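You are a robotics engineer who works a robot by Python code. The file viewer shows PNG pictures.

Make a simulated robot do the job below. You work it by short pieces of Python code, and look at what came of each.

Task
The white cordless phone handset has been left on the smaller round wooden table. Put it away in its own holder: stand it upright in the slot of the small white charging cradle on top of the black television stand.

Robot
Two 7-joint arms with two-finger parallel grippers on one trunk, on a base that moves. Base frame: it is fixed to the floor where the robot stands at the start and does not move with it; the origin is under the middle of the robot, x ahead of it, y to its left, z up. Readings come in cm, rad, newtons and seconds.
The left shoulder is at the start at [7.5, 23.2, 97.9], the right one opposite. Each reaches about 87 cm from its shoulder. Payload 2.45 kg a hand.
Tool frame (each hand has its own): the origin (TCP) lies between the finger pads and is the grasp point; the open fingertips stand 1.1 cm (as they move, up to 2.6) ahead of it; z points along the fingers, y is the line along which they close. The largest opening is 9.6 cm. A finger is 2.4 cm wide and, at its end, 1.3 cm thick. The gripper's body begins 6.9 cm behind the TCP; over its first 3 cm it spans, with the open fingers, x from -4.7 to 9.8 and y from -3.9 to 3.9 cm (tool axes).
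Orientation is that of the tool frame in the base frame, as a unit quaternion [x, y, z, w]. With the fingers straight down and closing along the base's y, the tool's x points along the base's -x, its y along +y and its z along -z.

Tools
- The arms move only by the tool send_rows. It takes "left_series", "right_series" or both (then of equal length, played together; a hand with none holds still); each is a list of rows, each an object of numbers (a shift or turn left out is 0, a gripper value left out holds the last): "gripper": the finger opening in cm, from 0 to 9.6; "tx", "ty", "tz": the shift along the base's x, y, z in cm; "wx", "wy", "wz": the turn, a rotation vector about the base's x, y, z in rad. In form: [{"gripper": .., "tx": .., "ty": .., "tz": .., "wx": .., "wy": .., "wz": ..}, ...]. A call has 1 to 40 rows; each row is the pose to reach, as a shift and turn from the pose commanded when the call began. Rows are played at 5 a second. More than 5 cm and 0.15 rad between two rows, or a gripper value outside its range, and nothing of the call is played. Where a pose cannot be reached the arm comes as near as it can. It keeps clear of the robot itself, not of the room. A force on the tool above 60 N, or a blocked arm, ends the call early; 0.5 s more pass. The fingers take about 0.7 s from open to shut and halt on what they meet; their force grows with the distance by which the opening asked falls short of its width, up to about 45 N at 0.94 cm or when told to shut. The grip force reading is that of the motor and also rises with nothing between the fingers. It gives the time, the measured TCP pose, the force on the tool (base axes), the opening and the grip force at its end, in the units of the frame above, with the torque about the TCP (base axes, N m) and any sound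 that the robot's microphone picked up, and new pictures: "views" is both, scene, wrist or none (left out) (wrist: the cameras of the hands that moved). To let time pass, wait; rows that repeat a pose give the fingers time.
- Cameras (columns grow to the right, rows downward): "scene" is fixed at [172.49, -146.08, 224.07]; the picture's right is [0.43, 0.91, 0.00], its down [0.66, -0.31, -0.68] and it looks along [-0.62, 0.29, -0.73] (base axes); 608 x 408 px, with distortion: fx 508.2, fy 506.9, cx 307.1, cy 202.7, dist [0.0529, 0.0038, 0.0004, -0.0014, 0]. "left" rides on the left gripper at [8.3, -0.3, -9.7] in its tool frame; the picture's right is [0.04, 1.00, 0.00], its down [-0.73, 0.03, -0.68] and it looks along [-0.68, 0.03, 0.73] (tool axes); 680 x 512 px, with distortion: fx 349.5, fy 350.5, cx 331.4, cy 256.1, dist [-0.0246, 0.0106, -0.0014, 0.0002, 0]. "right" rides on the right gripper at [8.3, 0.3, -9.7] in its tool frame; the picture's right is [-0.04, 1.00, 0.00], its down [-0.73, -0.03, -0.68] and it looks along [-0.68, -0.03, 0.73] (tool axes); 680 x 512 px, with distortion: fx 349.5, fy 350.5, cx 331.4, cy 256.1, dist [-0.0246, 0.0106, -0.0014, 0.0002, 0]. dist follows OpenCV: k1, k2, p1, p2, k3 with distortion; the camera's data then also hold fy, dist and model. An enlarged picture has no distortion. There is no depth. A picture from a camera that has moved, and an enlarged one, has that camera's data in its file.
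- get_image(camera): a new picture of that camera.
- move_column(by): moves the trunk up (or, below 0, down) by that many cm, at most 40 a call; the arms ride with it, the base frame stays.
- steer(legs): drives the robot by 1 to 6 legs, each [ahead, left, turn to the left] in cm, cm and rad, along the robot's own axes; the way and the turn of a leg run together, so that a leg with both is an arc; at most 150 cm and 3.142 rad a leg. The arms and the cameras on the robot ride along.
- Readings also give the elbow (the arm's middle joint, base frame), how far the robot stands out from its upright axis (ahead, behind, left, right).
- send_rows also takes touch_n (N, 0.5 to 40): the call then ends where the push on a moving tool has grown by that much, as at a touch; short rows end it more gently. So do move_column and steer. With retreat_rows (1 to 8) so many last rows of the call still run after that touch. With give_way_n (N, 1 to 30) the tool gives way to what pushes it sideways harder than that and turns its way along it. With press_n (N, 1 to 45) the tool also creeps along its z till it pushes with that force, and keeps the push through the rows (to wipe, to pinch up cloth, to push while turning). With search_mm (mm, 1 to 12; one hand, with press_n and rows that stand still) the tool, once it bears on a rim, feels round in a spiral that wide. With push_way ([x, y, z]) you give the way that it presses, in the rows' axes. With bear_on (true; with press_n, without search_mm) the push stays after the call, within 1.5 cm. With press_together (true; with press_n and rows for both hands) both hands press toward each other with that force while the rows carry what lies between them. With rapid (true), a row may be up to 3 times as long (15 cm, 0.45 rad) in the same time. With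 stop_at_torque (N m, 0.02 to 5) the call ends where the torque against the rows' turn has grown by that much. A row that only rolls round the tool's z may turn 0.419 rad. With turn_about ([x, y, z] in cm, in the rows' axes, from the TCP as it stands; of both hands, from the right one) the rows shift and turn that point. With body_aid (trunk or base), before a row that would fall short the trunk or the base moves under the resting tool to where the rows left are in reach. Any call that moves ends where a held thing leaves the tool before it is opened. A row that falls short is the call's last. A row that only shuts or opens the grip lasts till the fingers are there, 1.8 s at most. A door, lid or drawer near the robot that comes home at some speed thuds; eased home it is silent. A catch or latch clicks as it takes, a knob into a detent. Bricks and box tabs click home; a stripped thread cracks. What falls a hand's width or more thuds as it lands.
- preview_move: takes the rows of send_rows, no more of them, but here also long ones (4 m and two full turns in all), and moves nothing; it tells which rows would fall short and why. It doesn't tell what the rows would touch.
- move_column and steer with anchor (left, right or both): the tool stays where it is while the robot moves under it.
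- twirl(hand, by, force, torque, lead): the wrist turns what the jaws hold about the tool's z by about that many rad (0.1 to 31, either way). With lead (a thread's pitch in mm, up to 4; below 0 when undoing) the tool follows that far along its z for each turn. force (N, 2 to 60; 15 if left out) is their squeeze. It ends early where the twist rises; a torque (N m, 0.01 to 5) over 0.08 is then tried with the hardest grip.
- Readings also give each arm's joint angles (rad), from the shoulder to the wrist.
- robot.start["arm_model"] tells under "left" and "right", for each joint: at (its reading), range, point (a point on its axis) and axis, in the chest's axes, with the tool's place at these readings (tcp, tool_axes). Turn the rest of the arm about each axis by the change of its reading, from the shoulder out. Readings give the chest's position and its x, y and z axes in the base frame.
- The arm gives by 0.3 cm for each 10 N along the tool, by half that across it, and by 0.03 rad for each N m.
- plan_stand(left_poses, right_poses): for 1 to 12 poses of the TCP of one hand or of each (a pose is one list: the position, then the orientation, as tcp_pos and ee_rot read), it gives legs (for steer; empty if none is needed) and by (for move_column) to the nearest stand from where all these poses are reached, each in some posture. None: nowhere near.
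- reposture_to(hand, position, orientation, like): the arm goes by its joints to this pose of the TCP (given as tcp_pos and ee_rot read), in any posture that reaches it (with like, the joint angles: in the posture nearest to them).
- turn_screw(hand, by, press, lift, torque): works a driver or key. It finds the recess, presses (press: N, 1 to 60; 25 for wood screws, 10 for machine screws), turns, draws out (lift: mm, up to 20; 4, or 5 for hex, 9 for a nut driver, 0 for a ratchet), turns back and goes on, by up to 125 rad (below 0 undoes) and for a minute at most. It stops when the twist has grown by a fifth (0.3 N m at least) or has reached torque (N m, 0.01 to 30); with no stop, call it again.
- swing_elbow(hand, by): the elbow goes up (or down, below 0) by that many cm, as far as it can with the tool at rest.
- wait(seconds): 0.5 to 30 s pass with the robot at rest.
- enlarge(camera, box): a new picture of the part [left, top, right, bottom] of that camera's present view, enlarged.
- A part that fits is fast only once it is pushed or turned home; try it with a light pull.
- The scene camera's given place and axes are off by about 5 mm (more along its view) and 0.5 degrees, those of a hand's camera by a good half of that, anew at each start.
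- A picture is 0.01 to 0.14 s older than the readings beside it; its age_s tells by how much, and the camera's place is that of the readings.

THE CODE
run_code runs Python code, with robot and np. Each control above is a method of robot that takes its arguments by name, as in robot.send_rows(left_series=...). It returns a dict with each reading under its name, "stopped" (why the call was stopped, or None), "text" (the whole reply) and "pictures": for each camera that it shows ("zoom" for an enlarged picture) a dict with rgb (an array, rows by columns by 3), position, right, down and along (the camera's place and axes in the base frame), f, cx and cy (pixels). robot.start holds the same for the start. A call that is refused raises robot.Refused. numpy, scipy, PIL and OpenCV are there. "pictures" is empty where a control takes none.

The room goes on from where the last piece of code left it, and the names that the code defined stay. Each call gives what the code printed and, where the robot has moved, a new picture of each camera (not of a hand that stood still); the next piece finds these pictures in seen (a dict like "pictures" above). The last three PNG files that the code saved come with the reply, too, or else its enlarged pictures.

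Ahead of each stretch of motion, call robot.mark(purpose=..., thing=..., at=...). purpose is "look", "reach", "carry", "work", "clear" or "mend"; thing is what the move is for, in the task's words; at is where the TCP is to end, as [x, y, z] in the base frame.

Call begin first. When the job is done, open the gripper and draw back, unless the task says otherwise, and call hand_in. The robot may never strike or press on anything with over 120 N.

Request:
begin()

```text
The code runs in /workdir/runs/start0.
time_s: 0.0
left_tcp_pos: [45.35, 41.19, 63.84]
left_ee_rot: [0.0, 1.0, -0.001, -0.001]
left_force: [0.2, 0.8, 0.3]
left_torque: [0.01, -0.03, 0.0]
left_opening: 9.59
left_grip_force: 0.1
left_joint angles: [0.482, 0.89, -0.168, 1.885, 0.949, -1.84, 0.36]
left_elbow: [15.03, 49.5, 77.1]
right_tcp_pos: [38.17, 1.62, 60.21]
right_ee_rot: [0.0, 1.0, -0.001, -0.001]
right_force: [0.9, -0.3, -0.7]
right_torque: [0.03, -0.02, -0.01]
right_opening: 9.59
right_grip_force: 0.1
right_joint angles: [1.22, 0.293, -1.478, 1.918, -2.166, 1.672, -1.578]
right_elbow: [35.18, -30.25, 78.46]
trunk travel left (down, up): [-15.1, 41.6]
robot x, y, heading: [-0.43, 0.02, 0.002]
stands out: [50.2, 27.5, 57.7, 35.7]
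chest position: [6.09, 0.18, 99.41]
chest axes: [[0.9628, -0.0006, -0.2702], [0.0, 1.0, -0.0023], [0.2702, 0.0022, 0.9628]]
at 0 s; pictures: scene, right, left
```

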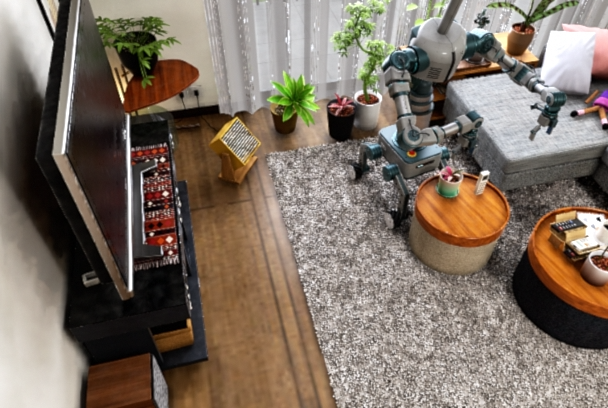

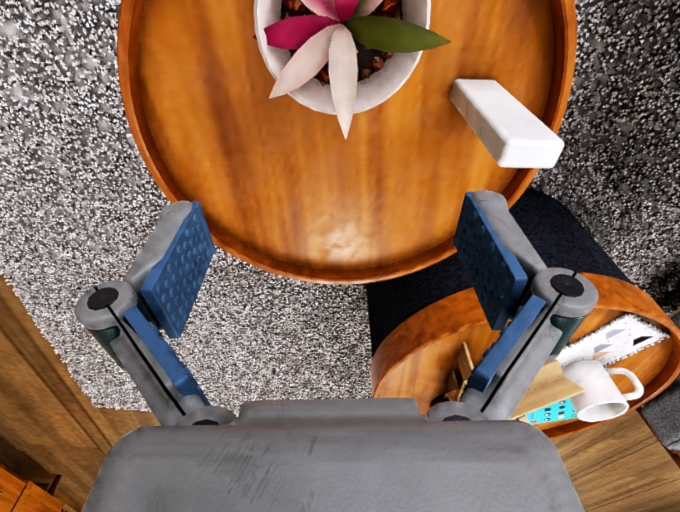

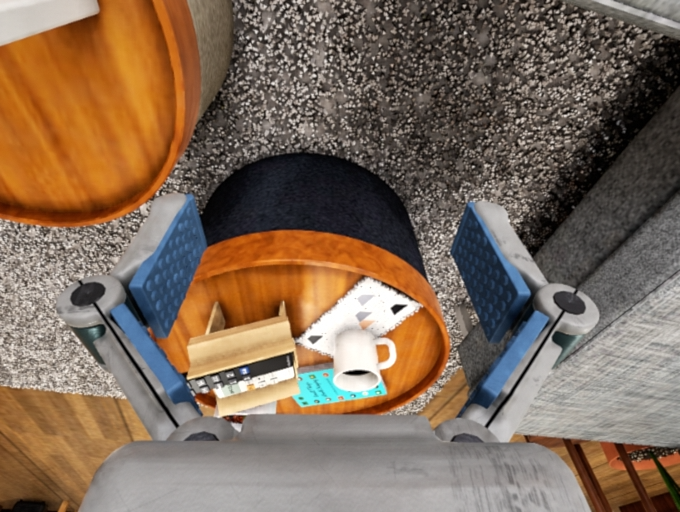

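```python
print(robot.start.keys())
for k,v in robot.start['pictures'].items():
    print(k,{a:b for a,b in v.items() if a!='rgb'})
print(robot.start['arm_model'])
from PIL import Image
def save(p,name):
    Image.fromarray(p['rgb']).save(name)
z=robot.enlarge(camera='scene',box=[420,140,520,220]); save(z['pictures']['zoom'],'a.png'); print({a:b for a,b in z['pictures']['zoom'].items() if a!='rgb'}, z['pictures']['zoom']['rgb'].shape)
zA=z['pictures']['zoom']
z=robot.enlarge(camera='scene',box=[50,220,230,370]); save(z['pictures']['zoom'],'b.png')
zB=z['pictures']['zoom']
z=robot.enlarge(camera='scene',box=[90,90,240,220]); save(z['pictures']['zoom'],'c.png')
```

```text
dict_keys(['stopped', 'text', 'time_s', 'left_tcp_pos', 'left_ee_rot', 'left_force', 'left_torque', 'left_opening', 'left_grip_force', 'left_joint angles', 'left_elbow', 'right_tcp_pos', 'right_ee_rot', 'right_force', 'right_torque', 'right_opening', 'right_grip_force', 'right_joint angles', 'right_elbow', 'trunk travel left (down, up)', 'robot x, y, heading', 'stands out', 'chest position', 'chest axes', 'pictures', 'arm_model'])
scene {'position': array([ 172.49, -146.08,  224.07]), 'right': array([0.4251, 0.9051, 0.    ]), 'down': array([ 0.6602, -0.3101, -0.6841]), 'along': array([-0.6192,  0.2908, -0.7294]), 'f': 508.2, 'cx': 307.1, 'cy': 202.7, 'fy': 506.9, 'dist': array([ 0.0529,  0.0038,  0.0004, -0.0014,  0.    ]), 'model': 'radial', 'age_s': 0.045}
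right {'position': array([29.9 ,  1.94, 69.95]), 'right': array([ 0.0389,  0.9992, -0.0015]), 'down': array([ 0.7347, -0.0276,  0.6779]), 'along': array([ 0.6773, -0.0274, -0.7352]), 'f': 349.5, 'cx': 331.4, 'cy': 256.1, 'fy': 350.5, 'dist': array([-0.0246,  0.0106, -0.0014,  0.0002,  0.    ]), 'model': 'radial', 'age_s': 0.038}
left {'position': array([36.94, 40.88, 73.54]), 'right': array([-0.0394,  0.9992, -0.0015]), 'down': array([0.735 , 0.03  , 0.6775]), 'along': array([ 0.677 ,  0.0256, -0.7356]), 'f': 349.5, 'cx': 331.4, 'cy': 256.1, 'fy': 350.5, 'dist': array([-0.0246,  0.0106, -0.0014,  0.0002,  0.    ]), 'model': 'radial', 'age_s': 0.021}
{'left': {'at': [0.48189, 0.89029, -0.16738, 1.88513, 0.94928, -1.83975, 0.36006], 'range': [[-1.15192, 2.96706], [-0.40143, 2.56563], [-2.56563, 2.56563], [0.03491, 2.51327], [-2.86234, 2.86234], [-2.00713, 2.00713], [-3.00197, 3.00197]], 'point': [[1.8, 15.92, -1.0], [1.79, 23.01, -0.98], [4.82, 31.03, -6.69], [14.71, 49.42, -18.95], [24.5, 48.12, -15.15], [41.64, 40.78, -4.36], [43.15, 40.8, -9.66]], 'axis': [[0.0006, -1.0, -0.0022], [0.8839, -0.0005, 0.4676], [-0.2937, -0.7787, 0.5544], [0.2115, -0.6186, -0.7567], [-0.7957, 0.3407, -0.5009], [-0.3383, -0.9358, -0.0992], [-0.273, -0.0032, 0.962]], 'slides': [False, False, False, False, False, False, False], 'tcp': [47.28, 40.85, -24.24], 'tool_axes': [[-0.962, 0.0002, -0.273], [-0.0007, 1.0, 0.0032], [0.273, 0.0032, -0.962]]}, 'right': {'at': [1.21999, 0.29287, -1.47777, 1.91742, -2.16526, 1.67272, -1.57743], 'range': [[-1.15192, 2.96706], [-0.40143, 2.56563], [-2.56563, 2.56563], [0.03491, 2.51327], [-2.86234, 2.86234], [-2.00713, 2.00713], [-3.00197, 3.00197]], 'point': [[1.82, -16.37, -1.07], [1.82, -23.46, -1.09], [11.1, -26.42, -4.43], [33.66, -30.43, -12.28], [36.32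, -20.18, -12.17], [35.83, 1.24, -9.95], [37.34, 1.26, -15.24]], 'axis': [[0.0006, -1.0, -0.0022], [-0.3392, 0.0019, -0.9407], [0.9009, -0.2874, -0.3254], [0.3125, -0.0908, 0.9456], [-0.0226, 0.9944, 0.103], [-0.9618, 0.0065, -0.2738], [0.2739, 0.0035, -0.9618]], 'slides': [False, False, False, False, False, False, False], 'tcp': [41.49, 1.31, -29.82], 'tool_axes': [[-0.9618, -0.0002, -0.2739], [-0.0011, 1.0, 0.0033], [0.2739, 0.0035, -0.9618]]}}
{'position': array([ 172.49, -146.08,  224.07]), 'right': array([0.4251, 0.9051, 0.    ]), 'down': array([ 0.6602, -0.3101, -0.6841]), 'along': array([-0.6192,  0.2908, -0.7294]), 'f': 2600.9, 'cx': -524.9, 'cy': 320.9, 'age_s': 0.045} (410, 608, 3)
at 0 s; pictures: a.png, b.png, c.png
```

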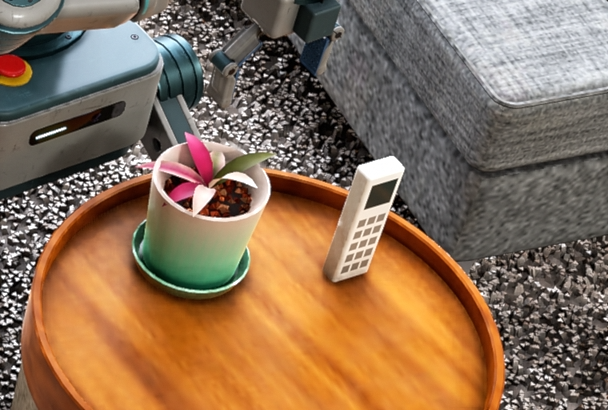

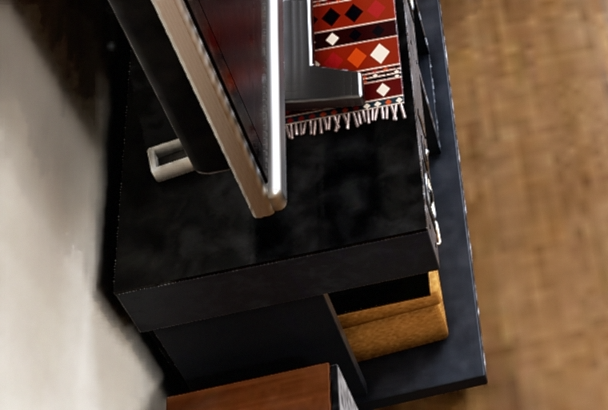

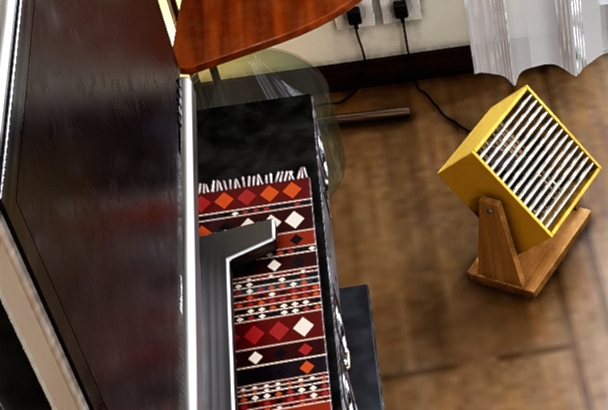

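```python
z=robot.enlarge(camera='scene',box=[65,258,125,298]); zC=z['pictures']['zoom']; save(zC,'a.png')
z=robot.enlarge(camera='scene',box=[0,0,300,408]); zD=z['pictures']['zoom']; save(zD,'b.png')
z=robot.enlarge(camera='right',box=[420,50,600,190]); zE=z['pictures']['zoom']; save(zE,'c.png')
for q in (zC,zD,zE): print({a:b for a,b in q.items() if a!='rgb'}, q['rgb'].shape)
```

```text
{'position': array([ 172.49, -146.08,  224.07]), 'right': array([0.4251, 0.9051, 0.    ]), 'down': array([ 0.6602, -0.3101, -0.6841]), 'along': array([-0.6192,  0.2908, -0.7294]), 'f': 5207.0, 'cx': 2449.6, 'cy': -559.9, 'age_s': 0.045} (410, 608, 3)
{'position': array([ 172.49, -146.08,  224.07]), 'right': array([0.4251, 0.9051, 0.    ]), 'down': array([ 0.6602, -0.3101, -0.6841]), 'along': array([-0.6192,  0.2908, -0.7294]), 'f': 513.3, 'cx': 307.4, 'cy': 203.5, 'age_s': 0.045} (410, 608, 3)
{'position': array([29.9 ,  1.94, 69.95]), 'right': array([ 0.0389,  0.9992, -0.0015]), 'down': array([ 0.7347, -0.0276,  0.6779]), 'along': array([ 0.6773, -0.0274, -0.7352]), 'f': 1266.9, 'cx': -313.6, 'cy': 752.2, 'age_s': 0.038} (513, 680, 3)
at 0 s; pictures: a.png, b.png, c.png
```

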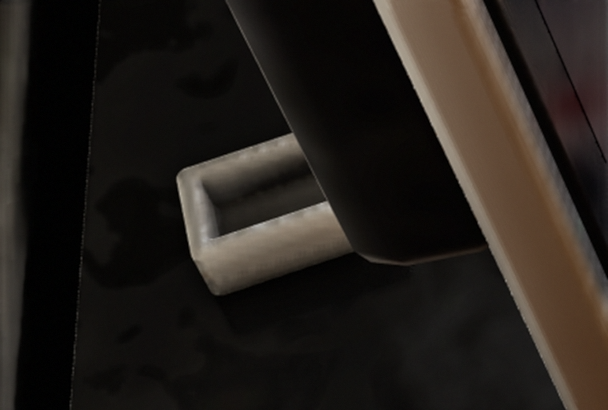

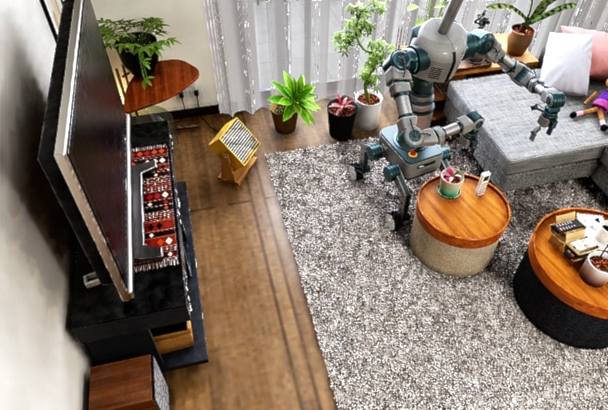

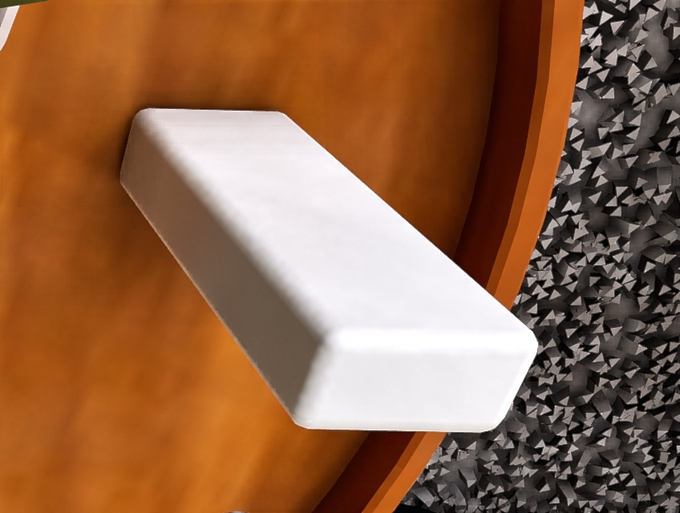

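```python
import cv2
from scipy.spatial.transform import Rotation as R
def ray(p,u,v):
    f=p['f']; fy=p.get('fy',f)
    if 'dist' in p and p['dist'] is not None:
        K=np.array([[f,0,p['cx']],[0,fy,p['cy']],[0,0,1.]])
        x,y=cv2.undistortPoints(np.array([[[u,v]]],float),K,np.array(p['dist'],float))[0,0]
    else:
        x,y=(u-p['cx'])/f,(v-p['cy'])/fy
    d=np.array(p['along'])+x*np.array(p['right'])+y*np.array(p['down'])
    return np.array(p['position'],float), d/np.linalg.norm(d)
def atz(p,u,v,z):
    o,d=ray(p,u,v); return o+d*(z-o[2])/d[2]
def tri(*obs):
    A=np.zeros((3,3));b=np.zeros(3);rs=[]
    for p,u,v in obs:
        o,d=ray(p,u,v); M=np.eye(3)-np.outer(d,d); A+=M;b+=M@o; rs.append((o,M))
    X=np.linalg.solve(A,b)
    return X.round(2),[round(float(np.linalg.norm(M@(X-o))),2) for o,M in rs]
def proj(p,X):
    X=np.atleast_2d(np.array(X,float))-p['position']
    c=np.stack([X@p['right'],X@p['down'],X@p['along']],1)
    f=p['f']; fy=p.get('fy',f)
    K=np.array([[f,0,p['cx']],[0,fy,p['cy']],[0,0,1.]])
    d=np.array(p['dist'],float) if 'dist' in p else np.zeros(5)
    return cv2.projectPoints(c,np.zeros(3),np.zeros(3),K,d)[0][:,0]
S0=robot.start['pictures']['scene'];R0=robot.start['pictures']['right'];L0=robot.start['pictures']['left']
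# handset top centre
print('top',tri((zA,381,167),(zE,415,381)))
print('top corner -x,-y',tri((zA,358,166),(zE,328,330)))
print('top corner +x,-y',tri((zA,369,177),(zE,295,427)))
print('top corner -x,+y',tri((zA,394,156),(zE,535,330)))
print('top corner +x,+y',tri((zA,405,168),(zE,492,432)))
print('bottom corner +x,-y',tri((zA,333,283),(zE,119,183)))
print('bottom corner -x,-y',tri((zA,323,272),(zE,137,108)))
for nm,(u,v) in dict(rugc=(266,152),rugb=(335,407),base1=(207,360),base0=(186,182),heater=(238,183),tab=(455,274),wheel=(388,228),wheel2=(353,180),spk=(168,400)).items():
    print(nm,atz(S0,u,v,0).round(1))
for z in (35,40,45,50,55):
    print(z,'stand corners',atz(zB,113,292,z).round(1),atz(zB,428,229,z).round(1),atz(S0,171,113,z).round(1),'cradle',atz(zC,218,294,z).round(1))
```

```text
top (array([41.42, 14.86, 47.24]), [0.51, 0.51])
top corner -x,-y (array([40.34, 12.93, 47.19]), [0.51, 0.51])
top corner +x,-y (array([42.2 , 12.77, 47.38]), [0.53, 0.53])
top corner -x,+y (array([40.62, 16.96, 47.13]), [0.36, 0.36])
top corner +x,+y (array([42.57, 16.76, 47.31]), [0.44, 0.44])
bottom corner +x,-y (array([42.47, 12.97, 32.47]), [0.77, 0.77])
bottom corner -x,-y (array([40.6 , 13.19, 32.21]), [0.74, 0.74])
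rugc [-71.4 -61.8   0. ]
rugb [ 98.2 -97.7   0. ]
base1 [  53.5 -141.6    0. ]
base0 [ -66.1 -117.8    0. ]
heater [-51.5 -88.7   0. ]
tab [62.9 -7.7  0. ]
wheel [ 20.3 -23.   -0. ]
wheel2 [-23.2 -22.2   0. ]
spk [  64.  -162.5    0. ]
35 stand corners [  34.3 -188.7   35. ] [  43.8 -142.5   35. ] [ -90.9 -113.6   35. ] cradle [  16.8 -179.3   35. ]
40 stand corners [  37.9 -187.6   40. ] [  47.2 -142.6   40. ] [ -83.9 -114.5   40. ] cradle [  20.9 -178.4   40. ]
45 stand corners [  41.6 -186.5   45. ] [  50.6 -142.7   45. ] [ -77.  -115.3   45. ] cradle [  25.  -177.6   45. ]
50 stand corners [  45.2 -185.3   50. ] [  54.  -142.8   50. ] [ -70.  -116.2   50. ] cradle [  29.1 -176.7   50. ]
55 stand corners [  48.9 -184.2   55. ] [  57.4 -142.9   55. ] [ -63.  -117.1   55. ] cradle [  33.2 -175.8   55. ]
at 0 s; pictures: none, as the robot has not moved
```

```python
def zoom(cam,box,name=None,gamma=None):
    z=robot.enlarge(camera=cam,box=box)['pictures']['zoom']
    if name:
        im=z['rgb']
        if gamma: im=(255*(im/255.)**gamma).astype(np.uint8)
        Image.fromarray(im).save(name)
    return z
z1=zoom('scene',[50,240,170,330],'a.png',0.5)
z2=zoom('scene',[50,300,220,408],'b.png',0.5)
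z3=zoom('scene',[0,100,150,200],'c.png',0.6)
```

```text
at 0 s; pictures: a.png, b.png, c.png
```

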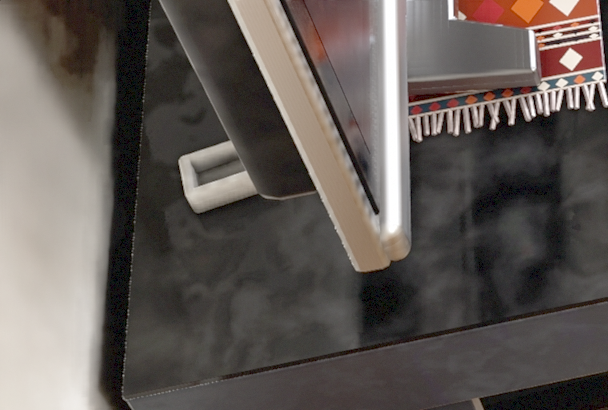

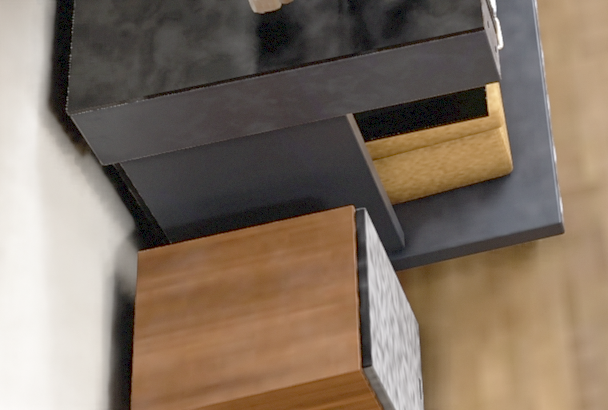

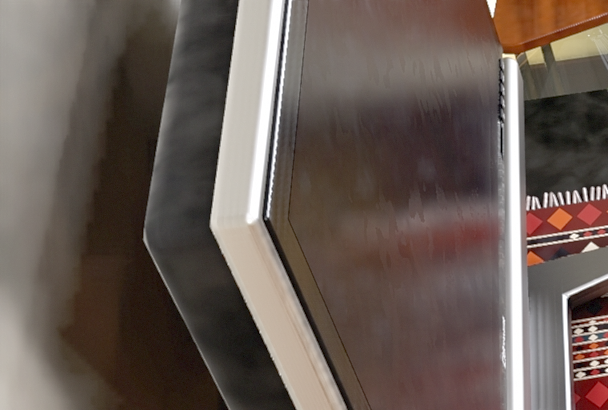

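```python
phi=np.radians(-12.0); U=np.array([np.cos(phi),np.sin(phi),0]); N=np.array([-np.sin(phi),np.cos(phi),0]); Z=np.array([0,0,1.])
def room(X): X=np.array(X); return np.array([X@U,X@N,X[2]]).round(1)
def world(u,n,z): return u*U+n*N+z*Z
print('base plate fr low',room(atz(z2,564,234,0)),room(atz(z2,564,234,2)),'top',room(atz(z2,560,222,4)))
print('panel back low',room(atz(z2,172,244,4)),'front low',room(atz(z2,404,249,4)))
for z in (44,48,52,56):
    print(z,'stand back',room(atz(z2,68,113,z)),'front',room(atz(z2,483,29,z)),'far',room(atz(S0,171,113,z)))
    print('  cradle base',room(atz(z1,197,213,z)),'top',room(atz(z1,179,157,z+3)),room(atz(z1,187,197,z+3)),room(atz(z1,246,173,z+3)))
    print('  TV foot',room(atz(z1,540,85,z)),room(atz(z1,410,97,z)))
    for dz in (5,10):
        print('  TV low',dz,room(atz(z1,360,271,z+dz)),room(atz(z1,408,258,z+dz)),'bulge',room(atz(z1,262,197,z+dz+3)), 'far end',room(atz(z3,515,56,z+dz)))
for z in (110,120,130,140):
    print('TV top',z,room(atz(z3,211,224,z)),room(atz(z3,262,218,z)),'bulge',room(atz(z3,144,240,z-3)))
for z in (35,45,55,65):
    print('speaker',z,room(atz(z2,138,251,z)),room(atz(z2,367,208,z)),room(atz(z2,371,368,z)))
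print('robot',room([0,0,0]),'table',room([41,0,32]),'heater',room(atz(S0,238,183,0)),room(atz(S0,257,158,0)))
zL=zoom('left',[0,0,160,120],'a.png')
zoom('scene',[330,0,608,260],'b.png')
zoom('scene',[335,110,475,245],'c.png')
```

```text
base plate fr low [  82.2 -126.9    0. ] [  83.3 -126.7    2. ] top [  82.6 -126.9    4. ]
panel back low [  74.4 -174.6    4. ] front low [  81.8 -146.3    4. ]
44 stand back [  79.  -173.9   44. ] front [  78.6 -129.4   44. ] far [ -52.7 -128.9   44. ]
  cradle base [  60.7 -168.9   44. ] top [  56.2 -169.8   47. ] [  61.  -168.8   47. ] [  59.5 -163.7   47. ]
  TV foot [  52.9 -137.5   44. ] [  51.6 -149.7   44. ]
  TV low 5 [  74.1 -152.8   49. ] [  73.7 -148.7   49. ] bulge [  66.4 -160.6   52. ] far end [ -50.2 -151.3   49. ]
  TV low 10 [  77.7 -151.5   54. ] [  77.3 -147.5   54. ] bulge [  70.2 -159.    57. ] far end [ -43.1 -150.    54. ]
48 stand back [  81.6 -172.5   48. ] front [  81.2 -128.9   48. ] far [ -47.1 -128.5   48. ]
  cradle base [  63.8 -167.5   48. ] top [  59.4 -168.4   51. ] [  64.1 -167.4   51. ] [  62.6 -162.4   51. ]
  TV foot [  56.2 -136.8   48. ] [  54.8 -148.7   48. ]
  TV low 5 [  76.9 -151.8   53. ] [  76.5 -147.8   53. ] bulge [  69.5 -159.4   56. ] far end [ -44.5 -150.3   53. ]
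  TV low 10 [  80.5 -150.5   58. ] [  80.1 -146.6   58. ] bulge [  73.3 -157.8   61. ] far end [ -37.4 -149.    58. ]
52 stand back [  84.3 -171.    52. ] front [  83.9 -128.4   52. ] far [ -41.5 -128.    52. ]
  cradle base [  66.8 -166.1   52. ] top [  62.7 -167.    55. ] [  67.2 -166.    55. ] [  65.8 -161.1   55. ]
  TV foot [  59.4 -136.1   52. ] [  58.1 -147.8   52. ]
  TV low 5 [  79.8 -150.8   57. ] [  79.4 -146.8   57. ] bulge [  72.6 -158.1   60. ] far end [ -38.8 -149.3   57. ]
  TV low 10 [  83.4 -149.4   62. ] [  83.  -145.6   62. ] bulge [  76.4 -156.6   65. ] far end [ -31.7 -148.    62. ]
56 stand back [  87.  -169.5   56. ] front [  86.6 -127.9   56. ] far [ -35.9 -127.5   56. ]
  cradle base [  69.9 -164.7   56. ] top [  65.9 -165.6   59. ] [  70.3 -164.6   59. ] [  68.9 -159.9   59. ]
  TV foot [  62.7 -135.4   56. ] [  61.4 -146.8   56. ]
  TV low 5 [  82.7 -149.7   61. ] [  82.3 -145.9   61. ] bulge [  75.6 -156.9   64. ] far end [ -33.2 -148.3   61. ]
  TV low 10 [  86.2 -148.4   66. ] [  85.9 -144.7   66. ] bulge [  79.5 -155.3   69. ] far end [ -26. -147.   66.]
TV top 110 [  54.1 -160.   110. ] [  54.3 -156.   110. ] bulge [  51.2 -166.7  107. ]
TV top 120 [  66.9 -155.4  120. ] [  67.  -151.7  120. ] bulge [  63.8 -161.6  117. ]
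TV top 130 [  79.6 -150.7  130. ] [  79.7 -147.4  130. ] bulge [  76.4 -156.5  127. ]
TV top 140 [  92.3 -146.1  140. ] [  92.4 -143.1  140. ] bulge [  89.1 -151.4  137. ]
speaker 35 [  92.  -168.6   35. ] [  92.5 -144.5   35. ] [ 110.7 -144.6   35. ]
speaker 45 [  97.7 -165.4   45. ] [  98.2 -142.5   45. ] [ 115.4 -142.6   45. ]
speaker 55 [ 103.3 -162.1   55. ] [ 103.8 -140.5   55. ] [ 120.  -140.6   55. ]
speaker 65 [ 109.  -158.9   65. ] [ 109.4 -138.6   65. ] [ 124.7 -138.6   65. ]
robot [0. 0. 0.] table [40.1  8.5 32. ] heater [-31.9 -97.5   0. ] [-52.4 -82.1  -0. ]
at 0 s; pictures: a.png, b.png, c.png
```

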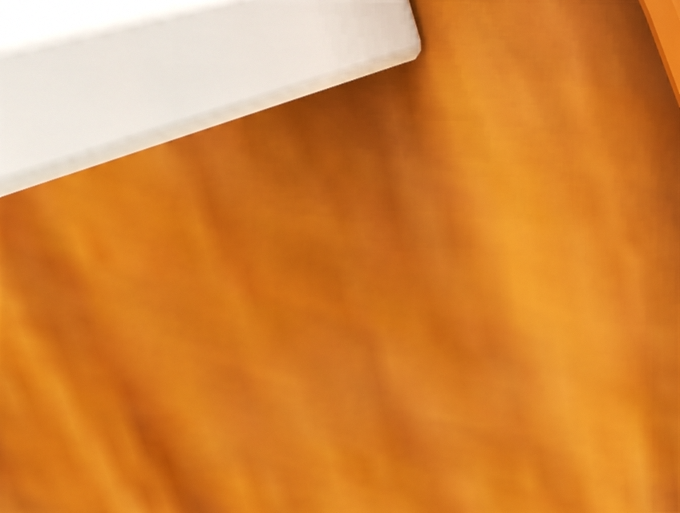

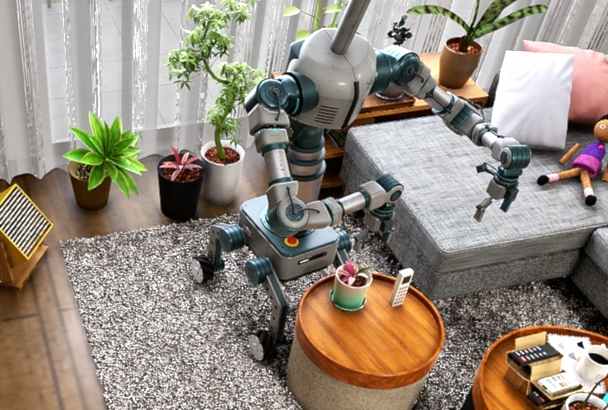

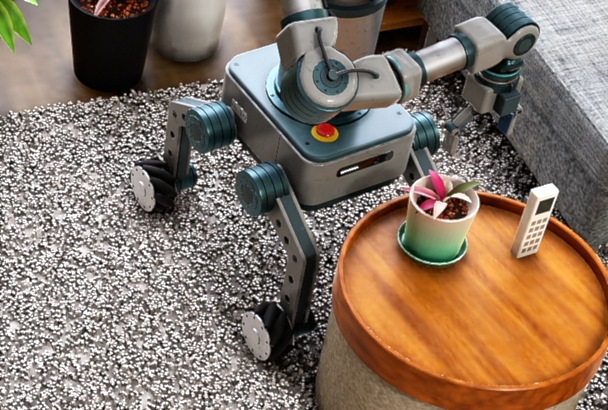

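```python
from scipy.optimize import least_squares
AM=robot.start['arm_model']
def fk(hand,q):
    m=AM[hand]; Rm=np.eye(3); t=np.zeros(3); pts=[]
    for i in range(7):
        p=np.array(m['point'][i]); a=np.array(m['axis'][i]); a=a/np.linalg.norm(a)
        pts.append(Rm@p+t)
        Ri=R.from_rotvec(a*(q[i]-m['at'][i])).as_matrix()
        t=t+Rm@(p-Ri@p); Rm=Rm@Ri
    return Rm@np.array(m['tcp'])+t, Rm@np.array(m['tool_axes']).T, np.array(pts)
def chest(r): return np.array(r['chest position']), np.array(r['chest axes']).T
def fkw(hand,q,ch):
    p,Rm,pts=fk(hand,q); c,C=ch
    return c+C@p, C@Rm, c+pts@C.T
ch0=chest(robot.start)
print(fkw('left',robot.start['left_joint angles'],ch0))
def ik(hand,P,Rt,ch,q0,w=0.02):
    rg=np.array(AM[hand]['range'])
    def res(q):
        p,Rm,_=fkw(hand,q,ch)
        return np.r_[(p-P),20*R.from_matrix(Rm@Rt.T).as_rotvec(),w*(q-q0)]
    s=least_squares(res,np.clip(q0,rg[:,0]+1e-3,rg[:,1]-1e-3),bounds=(rg[:,0],rg[:,1]))
    return s.x,np.linalg.norm(s.fun[:6])
def toolR(yaw,pitch,top=True):
    h=np.array([np.cos(yaw),np.sin(yaw),0]); z=h*np.cos(pitch)-Z*np.sin(pitch); x=h*np.sin(pitch)+Z*np.cos(pitch)
    if not top: x=-x
    return np.stack([x,np.cross(z,x),z],1)
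rng=np.random.default_rng(0)
np.set_printoptions(suppress=True,precision=2,linewidth=160)
for hand in('left','right'):
  for pitch in (25,40):
    print(hand,pitch)
    rg=np.array(AM[hand]['range'])
    for k in range(14):
        q0=np.array(robot.start[hand+'_joint angles']); q0[4:]=rng.uniform(rg[4:,0],rg[4:,1]); q0[:4]+=rng.normal(0,.3,4)
        q,e=ik(hand,np.array([41.4,14.9,43]),toolR(0,np.radians(pitch)),ch0,q0)
        if e<0.1: print(q,'elbow',fkw(hand,q,ch0)[2][3])
print(tri((zL,420,55),(zA,367,272)))
```

```text
(array([45.05336689, 40.93481662, 63.18278839]), array([[-9.99979631e-01,  5.16500613e-04,  2.32105062e-03],
       [ 5.02155191e-04,  1.00000720e+00,  1.05882729e-03],
       [-2.32114673e-03,  1.10978084e-03, -9.99986971e-01]]), array([[ 7.55284   , 16.09672   , 97.924224  ],
       [ 7.54861536, 23.18677   , 97.92987452],
       [ 8.92424507, 31.19050989, 91.59301693],
       [15.136409  , 49.54193661, 77.06851588],
       [25.58899726, 48.24106529, 78.08041868],
       [45.00696165, 40.90906279, 83.8473691 ],
       [45.02547358, 40.91726144, 78.33647027]]))
left 25
[ 0.05  0.41 -0.77  1.65 -1.18 -0.74 -1.49] elbow [ 2.57 35.05 65.97]
[ 0.11  0.47 -0.88  1.65  2.    0.82  1.7 ] elbow [ 4.51 36.57 66.33]
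[-0.21 -0.28  0.04  1.65  0.98 -0.06  1.88] elbow [-5.09 13.89 67.25]
[-0.21 -0.24 -0.    1.65 -2.86  0.03 -0.52] elbow [-5.26 15.09 66.98]
[-0.12  0.19 -0.45  1.65  1.85  0.46  1.48] elbow [-2.66 28.43 65.44]
[-0.21 -0.24 -0.    1.65 -2.86  0.03 -0.52] elbow [-5.26 15.09 66.98]
[ 0.13  0.48 -0.92  1.65 -1.13 -0.84 -1.43] elbow [ 5.11 36.98 66.45]
[ 0.06  0.43 -0.8   1.65 -1.18 -0.75 -1.48] elbow [ 2.99 35.41 66.04]
[-0.21 -0.17 -0.07  1.65 -1.05 -0.07 -2.26] elbow [-5.39 17.09 66.58]
[-0.21 -0.3   0.06  1.65  1.12 -0.08  1.73] elbow [-4.98 13.29 67.4 ]
[ 0.01  0.38 -0.71  1.65 -1.21 -0.68 -1.52] elbow [ 1.37 33.93 65.78]
[-0.05  0.31 -0.6   1.65 -1.25 -0.6  -1.57] elbow [-0.37 31.95 65.56]
[-0.21 -0.22 -0.02  1.65  2.86  0.03  0.06] elbow [-5.31 15.63 66.87]
[ 0.35  0.58 -1.24  1.65  2.12  1.04  1.85] elbow [10.97 39.69 67.88]
left 40
[-0.18 -0.4   0.11  1.79  0.04 -0.44  2.69] elbow [-3.6  10.1  68.07]
[-0.09  0.2  -0.43  1.79  2.56  0.66  0.82] elbow [-1.69 28.69 65.2 ]
[-0.18 -0.4   0.11  1.79  0.04 -0.44  2.69] elbow [-3.6  10.1  68.07]
[ 0.19  0.52 -0.9   1.79 -0.62 -0.92 -1.81] elbow [ 6.85 38.31 66.98]
[ 0.47  0.65 -1.29  1.79 -0.57 -1.08 -1.53] elbow [14.07 41.49 69.47]
[ 0.34  0.61 -1.12  1.79 -0.6  -1.01 -1.64] elbow [11.02 40.51 68.35]
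[ 0.52  0.66 -1.37  1.79 -0.55 -1.1  -1.48] elbow [15.39 41.76 69.99]
[ 0.6   0.67 -1.47  1.79 -0.53 -1.14 -1.42] elbow [17.29 42.01 70.76]
[ 0.1   0.45 -0.77  1.79  2.51  0.85  1.21] elbow [ 4.25 36.32 66.25]
[-0.19 -0.18 -0.09  1.79  2.86  0.47  0.1 ] elbow [-4.57 16.91 66.29]
[ 0.23  0.55 -0.97  1.79  2.53  0.95  1.38] elbow [ 8.07 39.06 67.35]
[ 0.47  0.65 -1.3   1.79 -0.57 -1.08 -1.53] elbow [14.15 41.5  69.5 ]
[-0.11  0.16 -0.39  1.79 -0.57 -0.63 -2.39] elbow [-2.3  27.44 65.19]
right 25
[ 0.48 -0.23 -1.39  0.92  2.09  1.2   1.82] elbow [ 15.11 -12.49  66.09]
[ 0.61 -0.22 -1.62  0.92 -0.81 -1.31 -1.23] elbow [ 18.5  -12.71  67.01]
[ 0.55 -0.22 -1.51  0.92 -0.93 -1.26 -1.28] elbow [ 16.86 -12.7   66.48]
[ 0.22 -0.36 -0.85  0.92  1.53  0.9   1.74] elbow [ 7.9  -9.1  66.52]
[ 0.17 -0.4  -0.74  0.92  1.4   0.83  1.75] elbow [ 6.72 -7.99 67.06]
[ 0.37 -0.26 -1.17  0.92  1.88  1.09  1.77] elbow [ 12.05 -11.59  65.82]
[ 1.   -0.4  -2.41  0.92  0.   -1.48 -0.82] elbow [26.47 -8.   73.51]
[ 1.   -0.4  -2.41  0.92  0.   -1.48 -0.82] elbow [26.47 -8.   73.51]
[ 0.47 -0.23 -1.36  0.92 -1.07 -1.19 -1.32] elbow [ 14.76 -12.42  66.03]
[ 0.25 -0.33 -0.92  0.92  1.62  0.94  1.74] elbow [ 8.8  -9.81 66.23]
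[ 1.   -0.4  -2.41  0.92  0.   -1.48 -0.82] elbow [26.47 -8.   73.51]
[ 0.3  -0.3  -1.02  0.92 -1.42 -1.   -1.4 ] elbow [ 10.01 -10.59  65.98]
right 40
[ 0.58 -0.17 -1.43  1.11  2.53  1.26  1.62] elbow [ 18.27 -14.38  66.41]
[ 0.31 -0.27 -1.    1.11  2.16  1.04  1.38] elbow [ 10.61 -11.59  65.66]
[ 0.43 -0.21 -1.2   1.11  2.33  1.15  1.48] elbow [ 14.05 -13.27  65.6 ]
[ 0.34 -0.25 -1.05  1.11  2.2   1.07  1.41] elbow [ 11.48 -12.09  65.57]
[ 1.19 -0.39 -2.4   1.11  0.32 -1.36 -0.84] elbow [30.82 -8.4  77.33]
[ 1.18 -0.38 -2.38  1.11  0.31 -1.36 -0.85] elbow [30.77 -8.59 77.12]
[ 0.7  -0.17 -1.6   1.11 -0.45 -1.32 -1.42] elbow [ 21.31 -14.56  67.56]
[ 1.2  -0.4  -2.42  1.11  0.35 -1.35 -0.82] elbow [30.91 -8.04 77.7 ]
[ 0.44 -0.21 -1.21  1.11  2.34  1.16  1.49] elbow [ 14.21 -13.33  65.61]
(array([42.75, 17.28, 31.59]), [0.8, 0.8])
at 0 s; pictures: none, as the robot has not moved
```

```python
for z in (46,46.5,47,47.5):
    print(z,'top: -x edge',atz(zE,420,327,z),'+x edge',atz(zE,400,431,z),'-y',atz(zE,310,380,z),'+y',atz(zE,517,393,z))
for z in (30.5,31,31.5,32,32.5):
    print(z,'bot: -x edge',atz(zE,210,109,z),'-y',atz(zE,126,146,z),'+y corner',atz(zE,283,112,z),' left cam',atz(zL,417,59,z),atz(zL,421,47,z))
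print(atz(zL,0,196,42),atz(zL,0,196,43),atz(zL,0,196,44))
# plant
zP=zoom('right',[230,0,470,180],'a.png')
print('leaf',tri((R0,451,41),(zA,272,156)),tri((R0,346,139),(zA,194,217)))
print('pot rim', atz(R0,431,5,41),atz(R0,254,10,41),atz(R0,345,114,41))
print('table rim', [atz(R0,u,v,34) for u,v in ((577,40),(117,50),(345,284))], [atz(L0,u,v,34) for u,v in ((200,70),(60,226),(190,0))])
# placing stands
def chest_at(u,n,head,ch=ch0):
    Rz=R.from_rotvec([0,0,head]).as_matrix()
    return world(u,n,0)+Rz@(ch[0]+[0.43,0,0]),Rz@ch[1]
qg=np.array([0.35,0.58,-1.24,1.65,-1.02,-1.04,-1.29])
for (u,n,h) in ((90,-98,-90),(100,-100,-100),(110,-102,-115),(115,-105,-130),(120,-108,-150),(115,-108,-180)):
    ch=chest_at(u,n,phi+np.radians(h))
    print(u,n,h)
    for P in (world(92,-164,70),world(63.3,-164,68),world(63.3,-164,62)):
        q,e=ik('left',P,toolR(phi+np.pi,np.radians(25)),ch,qg)
        pts=fkw('left',q,ch)[2]
        print('   ',round(e,2),q,'sh',room(pts[1]),'el',room(pts[3]),'wr',room(pts[5]))
```

```text
46 top: -x edge [41.17 15.87 46.  ] +x edge [43.43 16.25 46.  ] -y [42.21 14.04 46.  ] +y [42.66 18.33 46.  ]
46.5 top: -x edge [40.93 15.58 46.5 ] +x edge [43.15 15.95 46.5 ] -y [41.95 13.79 46.5 ] +y [42.39 17.99 46.5 ]
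47 top: -x edge [40.7  15.29 47.  ] +x edge [42.87 15.65 47.  ] -y [41.7  13.54 47.  ] +y [42.12 17.65 47.  ]
47.5 top: -x edge [40.46 15.   47.5 ] +x edge [42.58 15.35 47.5 ] -y [41.44 13.28 47.5 ] +y [41.86 17.31 47.5 ]
30.5 bot: -x edge [41.6  16.54 30.5 ] -y [42.52 14.31 30.5 ] +y corner [41.76 18.66 30.5 ]  left cam [43.66 17.04 30.5 ] [43.41 17.24 30.5 ]
31 bot: -x edge [41.45 16.35 31.  ] -y [42.36 14.16 31.  ] +y corner [41.61 18.45 31.  ]  left cam [43.58 17.32 31.  ] [43.34 17.51 31.  ]
31.5 bot: -x edge [41.31 16.17 31.5 ] -y [42.2 14.  31.5] +y corner [41.46 18.24 31.5 ]  left cam [43.51 17.59 31.5 ] [43.26 17.79 31.5 ]
32 bot: -x edge [41.16 15.98 32.  ] -y [42.04 13.84 32.  ] +y corner [41.31 18.02 32.  ]  left cam [43.43 17.87 32.  ] [43.19 18.06 32.  ]
32.5 bot: -x edge [41.01 15.8  32.5 ] -y [41.88 13.69 32.5 ] +y corner [41.16 17.81 32.5 ]  left cam [43.35 18.15 32.5 ] [43.11 18.34 32.5 ]
[44.36 14.62 42.  ] [44.13 15.45 43.  ] [43.89 16.28 44.  ]
leaf (array([34.41,  8.16, 45.34]), [1.0, 1.0]) (array([38.81, -0.67, 44.64]), [3.92, 3.92])
pot rim [33.64  8.55 41.  ] [33.45 -3.57 41.  ] [40.79  2.59 41.  ]
table rim [array([37.59, 23.66, 34.  ]), array([ 36.77, -18.02,  34.  ]), array([68.81,  2.43, 34.  ])] [array([47.73, 27.58, 34.  ]), array([69.1 ,  2.88, 34.  ]), array([41.78, 27.9 , 34.  ])]
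90 -98 -90
    0.0 [ 1.38  0.41 -1.26  0.98 -0.84  1.03 -1.47] sh [ 113.2 -106.    97.9] el [ 124.1 -135.7   84.3] wr [ 110.7 -164.    78.7]
    2.22 [ 1.48 -0.39 -1.52  0.18 -0.59  0.84 -1.61] sh [ 113.2 -106.    97.9] el [  97.3 -134.7   87.2] wr [  82.7 -161.1   77.4]
    3.86 [ 1.39 -0.38 -1.54  0.18 -0.56  0.76 -1.7 ] sh [ 113.2 -106.    97.9] el [  97.5 -133.6   84.6] wr [  83.1 -159.2   72.3]
100 -100 -100
    0.0 [ 1.34  0.57 -1.31  1.28 -0.9   0.75 -1.28] sh [ 121.4 -111.9   97.9] el [ 132.5 -141.4   84.1] wr [ 110.7 -164.    78.7]
    1.93 [ 1.48 -0.37 -1.48  0.18 -0.62  0.71 -1.54] sh [ 121.4 -111.9   97.9] el [ 101.4 -137.8   87.2] wr [  82.9 -161.7   77.2]
    3.65 [ 1.38 -0.37 -1.45  0.18 -0.64  0.64 -1.64] sh [ 121.4 -111.9   97.9] el [ 101.7 -136.8   84.5] wr [  83.5 -159.7   72.1]
110 -102 -115
    0.0 [ 1.32  0.79 -1.36  1.54 -1.01  0.46 -1.05] sh [ 127.6 -119.    97.9] el [ 138.2 -149.4   85.4] wr [ 110.7 -164.    78.7]
    0.99 [ 1.48 -0.26 -1.39  0.18 -0.67  0.62 -1.48] sh [ 127.6 -119.    97.9] el [ 104.2 -141.8   87. ] wr [  82.6 -162.9   77. ]
    2.79 [ 1.4  -0.25 -1.54  0.18 -0.45  0.53 -1.62] sh [ 127.6 -119.    97.9] el [ 104.7 -140.9   84.4] wr [  83.5 -161.    71.8]
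115 -105 -130
    0.0 [ 1.3   1.11 -1.45  1.8  -1.16  0.19 -0.79] sh [ 127.6 -126.    97.9] el [ 140.  -156.9   88.9] wr [ 110.7 -164.    78.7]
    0.0 [ 1.45  0.22 -1.47  0.81 -0.98  0.31 -0.97] sh [ 127.6 -126.    97.9] el [ 110.7 -153.3   85.3] wr [  82.  -164.    76.7]
    0.0 [ 1.32  0.08 -1.22  0.53 -0.92  0.42 -1.33] sh [ 127.6 -126.    97.9] el [ 108.  -149.1   81.6] wr [  82.  -164.    70.7]
120 -108 -150
    0.0 [ 0.68  1.5  -0.98  2.04 -0.78 -0.08 -1.1 ] sh [ 124.7 -132.1   97.9] el [ 138.6 -163.3   94. ] wr [ 110.7 -164.    78.7]
    0.0 [ 1.63  0.68 -1.88  1.24 -0.54 -0.06 -1.02] sh [ 124.7 -132.1   97.9] el [ 110.4 -162.7   91.1] wr [  82.  -164.    76.7]
    0.0 [ 1.36  0.62 -1.57  1.07 -0.79  0.02 -1.01] sh [ 124.7 -132.1   97.9] el [ 110.6 -160.4   84.4] wr [  82.  -164.    70.7]
115 -108 -180
    0.0 [ 0.12  2.02 -1.6   2.1  -1.56 -1.31 -0.08] sh [ 107.  -131.2   97.9] el [ 105.3 -163.4  110.1] wr [ 110.7 -164.    78.7]
    0.0 [ 0.6   1.64 -1.07  1.78 -1.11 -0.34 -0.45] sh [ 107.  -131.2   97.9] el [ 105.5 -165.6   98.1] wr [  82.  -164.    76.7]
    0.0 [ 0.52  1.5  -1.04  1.64 -1.26 -0.38 -0.37] sh [ 107.  -131.2   97.9] el [ 104.3 -165.2   93.4] wr [  82.  -164.    70.7]
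at 0 s; pictures: a.png
```

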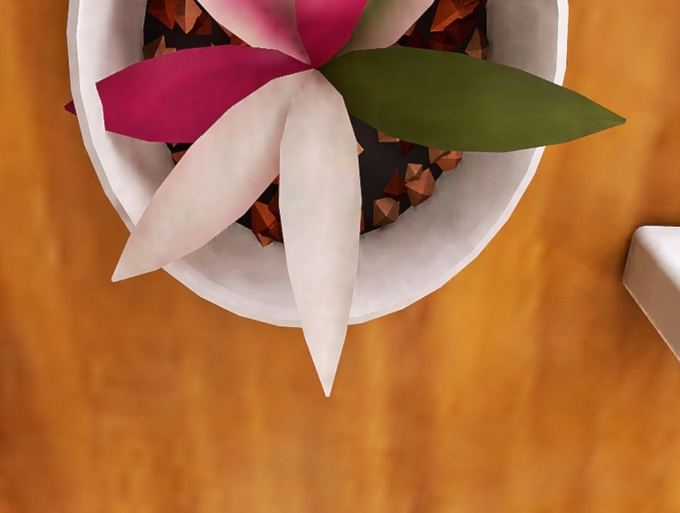

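```python
from scipy.spatial.transform import Slerp
def pose(r,h): return np.array(r[h+'_tcp_pos'],float), R.from_quat(r[h+'_ee_rot']).as_matrix()
def mkrows(P0,R0_,Ps,Rs,gs=None):
    rows=[];prev=np.zeros(3)
    for i,(P,Rm) in enumerate(zip(Ps,Rs)):
        w=R.from_matrix(Rm@R0_.T).as_rotvec(); n=np.linalg.norm(w)
        if n>1e-6:
            w2=w*(n-2*np.pi)/n
            if np.linalg.norm(w2-prev)<np.linalg.norm(w-prev): w=w2
        prev=w; d=P-P0
        row=dict(tx=float(d[0]),ty=float(d[1]),tz=float(d[2]),wx=float(w[0]),wy=float(w[1]),wz=float(w[2]))
        if gs is not None: row['gripper']=float(gs[i])
        rows.append(row)
    return rows
def ease(n,a=0.2):
    t=(np.arange(n)+0.5)/n; v=np.minimum(1,np.minimum(t,1-t)/a); s=np.cumsum(v); return s/s[-1]
def line(P0,R0_,P1,R1,n,a=0.3):
    s=ease(n,a); sl=Slerp([0,1],R.from_matrix([R0_,R1]))
    return [P0+(P1-P0)*k for k in s],list(sl(np.clip(s,0,1)).as_matrix())
PL,RL=pose(robot.start,'left'); PR,RR=pose(robot.start,'right')
pitch=np.radians(27); yaw0=np.radians(-2.5)
Ppre=np.array([36,16.3,51.]); n=28; s=ease(n,0.15)
Rs=[toolR(np.pi+(yaw0-np.pi)*k,np.pi/2+(pitch-np.pi/2)*k**2) for k in s]
Ps=[PL+(Ppre-PL)*np.array([k,k,k**1.5]) for k in s]
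print('max step',max(R.from_matrix(a@b.T).magnitude() for a,b in zip(Rs[1:],Rs[:-1])))
n=32; s=ease(n,0.15)
Rs=[toolR(np.pi+(yaw0-np.pi)*k,np.pi/2+(pitch-np.pi/2)*k**2) for k in s]
Ps=[PL+(Ppre-PL)*np.array([k,k,k**1.5]) for k in s]
print('max step',max(R.from_matrix(a@b.T).magnitude() for a,b in zip(Rs[1:],Rs[:-1])))
rowsL=mkrows(PL,RL,Ps,Rs,[9.6 if i<14 else max(7.0,9.6-0.65*(i-13)) for i in range(n)])
q=np.array(robot.start['left_joint angles'])
for i,(P,Rm) in enumerate(zip(Ps,Rs)):
    q,e=ik('left',P,Rm,ch0,q)
    if i%3==1: pts=fkw('left',q,ch0)[2]; print(i,round(e,2),q,P,'el',pts[3],'wr',pts[5])
a,b=line(PR,RR,np.array([33,-19,68.]),RR,16)
rowsR=mkrows(PR,RR,a+[a[-1]]*16,b+[b[-1]]*16)
print(robot.preview_move(left_series=rowsL,right_series=rowsR)['text'])
```

```text
max step 0.1574208975305912
max step 0.13720849675637414
1 0.0 [ 0.5   0.9  -0.18  1.89  0.96 -1.85  0.32] [45.21 40.81 63.82] el [15.49 49.68 77.37] wr [45.21 40.8  84.48]
4 0.0 [ 0.51  0.91 -0.24  1.93  0.98 -1.84  0.14] [44.46 38.81 63.46] el [15.55 49.89 77.67] wr [44.65 38.74 84.12]
7 0.0 [ 0.55  0.92 -0.36  1.98  0.98 -1.84 -0.1 ] [43.42 36.06 62.64] el [16.28 49.76 77.81] wr [44.19 35.47 83.28]
10 0.0 [ 0.61  0.9  -0.51  2.02  0.93 -1.87 -0.34] [42.39 33.32 61.56] el [17.56 49.12 77.57] wr [43.6  31.39 82.1 ]
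13 0.0 [ 0.67  0.87 -0.68  2.07  0.82 -1.91 -0.56] [41.36 30.57 60.26] el [19.04 48.08 77.05] wr [42.22 26.55 80.52]
16 0.0 [ 0.73  0.83 -0.89  2.13  0.65 -1.93 -0.76] [40.33 27.83 58.79] el [20.36 46.84 76.39] wr [39.43 21.45 78.43]
19 0.0 [ 0.77  0.79 -1.12  2.18  0.41 -1.92 -0.95] [39.3  25.09 57.16] el [21.22 45.68 75.7 ] wr [34.97 16.98 75.67]
22 0.0 [ 0.79  0.77 -1.38  2.22  0.1  -1.86 -1.11] [38.27 22.34 55.38] el [21.41 44.93 75.07] wr [29.18 14.22 72.06]
25 0.0 [ 0.8   0.77 -1.63  2.2  -0.29 -1.72 -1.22] [37.24 19.6  53.46] el [20.84 44.89 74.69] wr [23.09 13.98 67.44]
28 0.0 [ 0.79  0.78 -1.83  2.11 -0.66 -1.54 -1.23] [36.32 17.16 51.66] el [20.1  45.31 74.68] wr [18.69 16.   62.37]
31 0.0 [ 0.79  0.79 -1.89  2.06 -0.79 -1.46 -1.2 ] [36.  16.3 51. ] el [19.94 45.43 74.71] wr [17.6  17.11 60.37]
every row is in reach
at 0 s; pictures: scene
```

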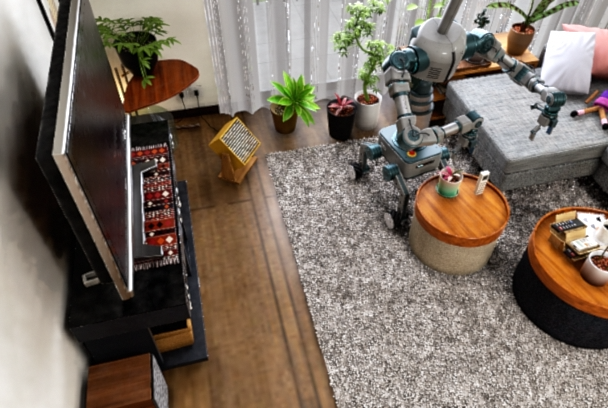

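```python
robot.mark(purpose='reach',thing='white cordless phone handset',at=[42.3,16.05,42.8])
r=robot.send_rows(left_series=rowsL,right_series=rowsR)
print(r['text'])
cmdP,cmdR=Ppre.copy(),Rs[-1].copy()
```

```text
time_s: 7.4
left_tcp_pos: [35.86, 16.31, 50.99]
left_ee_rot: [0.853, -0.02, 0.521, 0.011]
left_force: [0.5, 0.5, 0.5]
left_torque: [0.03, -0.02, 0.01]
left_opening: 7.05
left_grip_force: 0.0
left_joint angles: [0.866, 0.749, -1.991, 2.028, -0.773, -1.506, -1.141]
left_elbow: [21.63, 44.39, 75.07]
right_tcp_pos: [32.95, -19.08, 67.99]
right_ee_rot: [0.0, 1.0, -0.001, -0.001]
right_force: [0.1, 0.5, 0.7]
right_torque: [0.02, 0.01, 0.01]
right_opening: 9.59
right_grip_force: 0.0
right_joint angles: [1.244, 0.977, -1.339, 2.475, -1.986, 1.656, -1.702]
right_elbow: [25.88, -50.36, 86.46]
left joints allow a turn about the tool's z of: [2.269, -6.283]
right joints allow a turn about the tool's z of: [4.887, -1.396]
trunk travel left (down, up): [-15.1, 41.6]
robot x, y, heading: [-0.43, 0.02, 0.002]
stands out: [38.5, 27.5, 52.1, 57.0]
chest position: [5.96, 0.01, 99.36]
chest axes: [[0.9629, 0.0001, -0.2699], [0.0, 1.0, 0.0002], [0.2699, -0.0002, 0.9629]]
at 7 s; pictures: scene, right, left
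```

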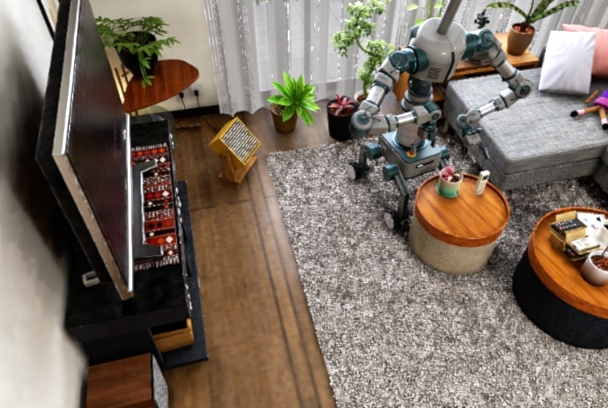

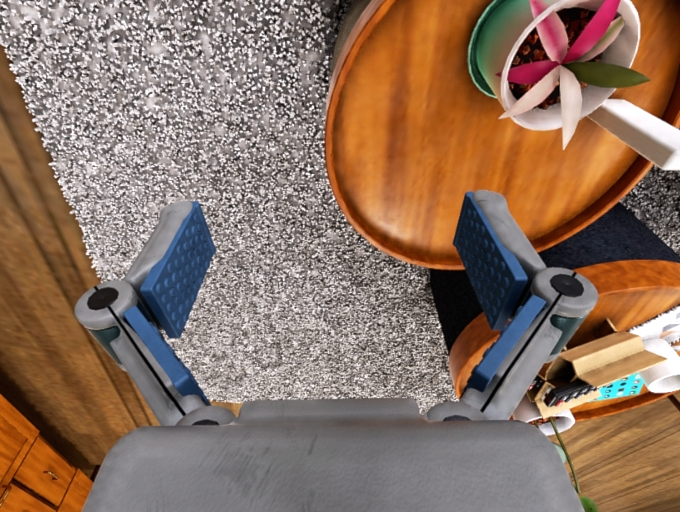

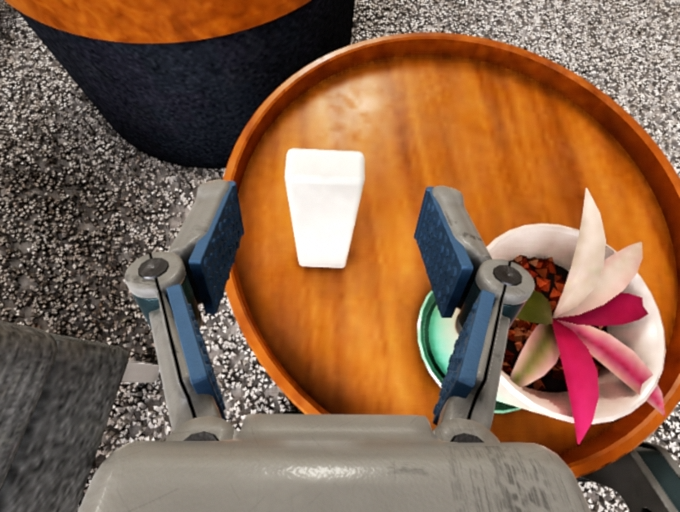

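```python
L1=seen['left'];R1=seen['right']
zF=zoom('left',[230,135,420,280],'a.png',2.5)
zG=zoom('right',[560,85,680,175],'b.png')
for z in (46,46.5,47): print(z,'far edge',atz(L1,292,148.5,z),atz(L1,358,151,z),'sides',atz(L1,285,167,z),atz(L1,364.5,169,z))
for z in (31,31.5,32): print(z,'near bottom',atz(L1,301,266.5,z),atz(L1,343,268,z))
print(tri((L1,322,267.3),(zE,210,109)),tri((L1,325,149.7),(zE,397,431)))
print('leaf',tri((R0,451,41),(R1,650,78)))
```

```text
46 far edge [43.53 18.02 46.  ] [43.37 14.25 46.  ] sides [42.3  18.39 46.  ] [42.16 13.95 46.  ]
46.5 far edge [43.15 17.98 46.5 ] [42.99 14.33 46.5 ] sides [41.96 18.34 46.5 ] [41.83 14.03 46.5 ]
47 far edge [42.78 17.94 47.  ] [42.62 14.4  47.  ] sides [41.62 18.28 47.  ] [41.49 14.11 47.  ]
31 near bottom [41.46 18.2  31.  ] [41.26 14.2  31.  ]
31.5 near bottom [41.29 18.17 31.5 ] [41.1  14.24 31.5 ]
32 near bottom [41.13 18.15 32.  ] [40.93 14.28 32.  ]
(array([41.3 , 16.21, 31.35]), [0.05, 0.05]) (array([43.39, 16.14, 46.08]), [0.0, 0.0])
leaf (array([35.24,  9.48, 43.89]), [0.01, 0.01])
at 7 s; pictures: a.png, b.png
```

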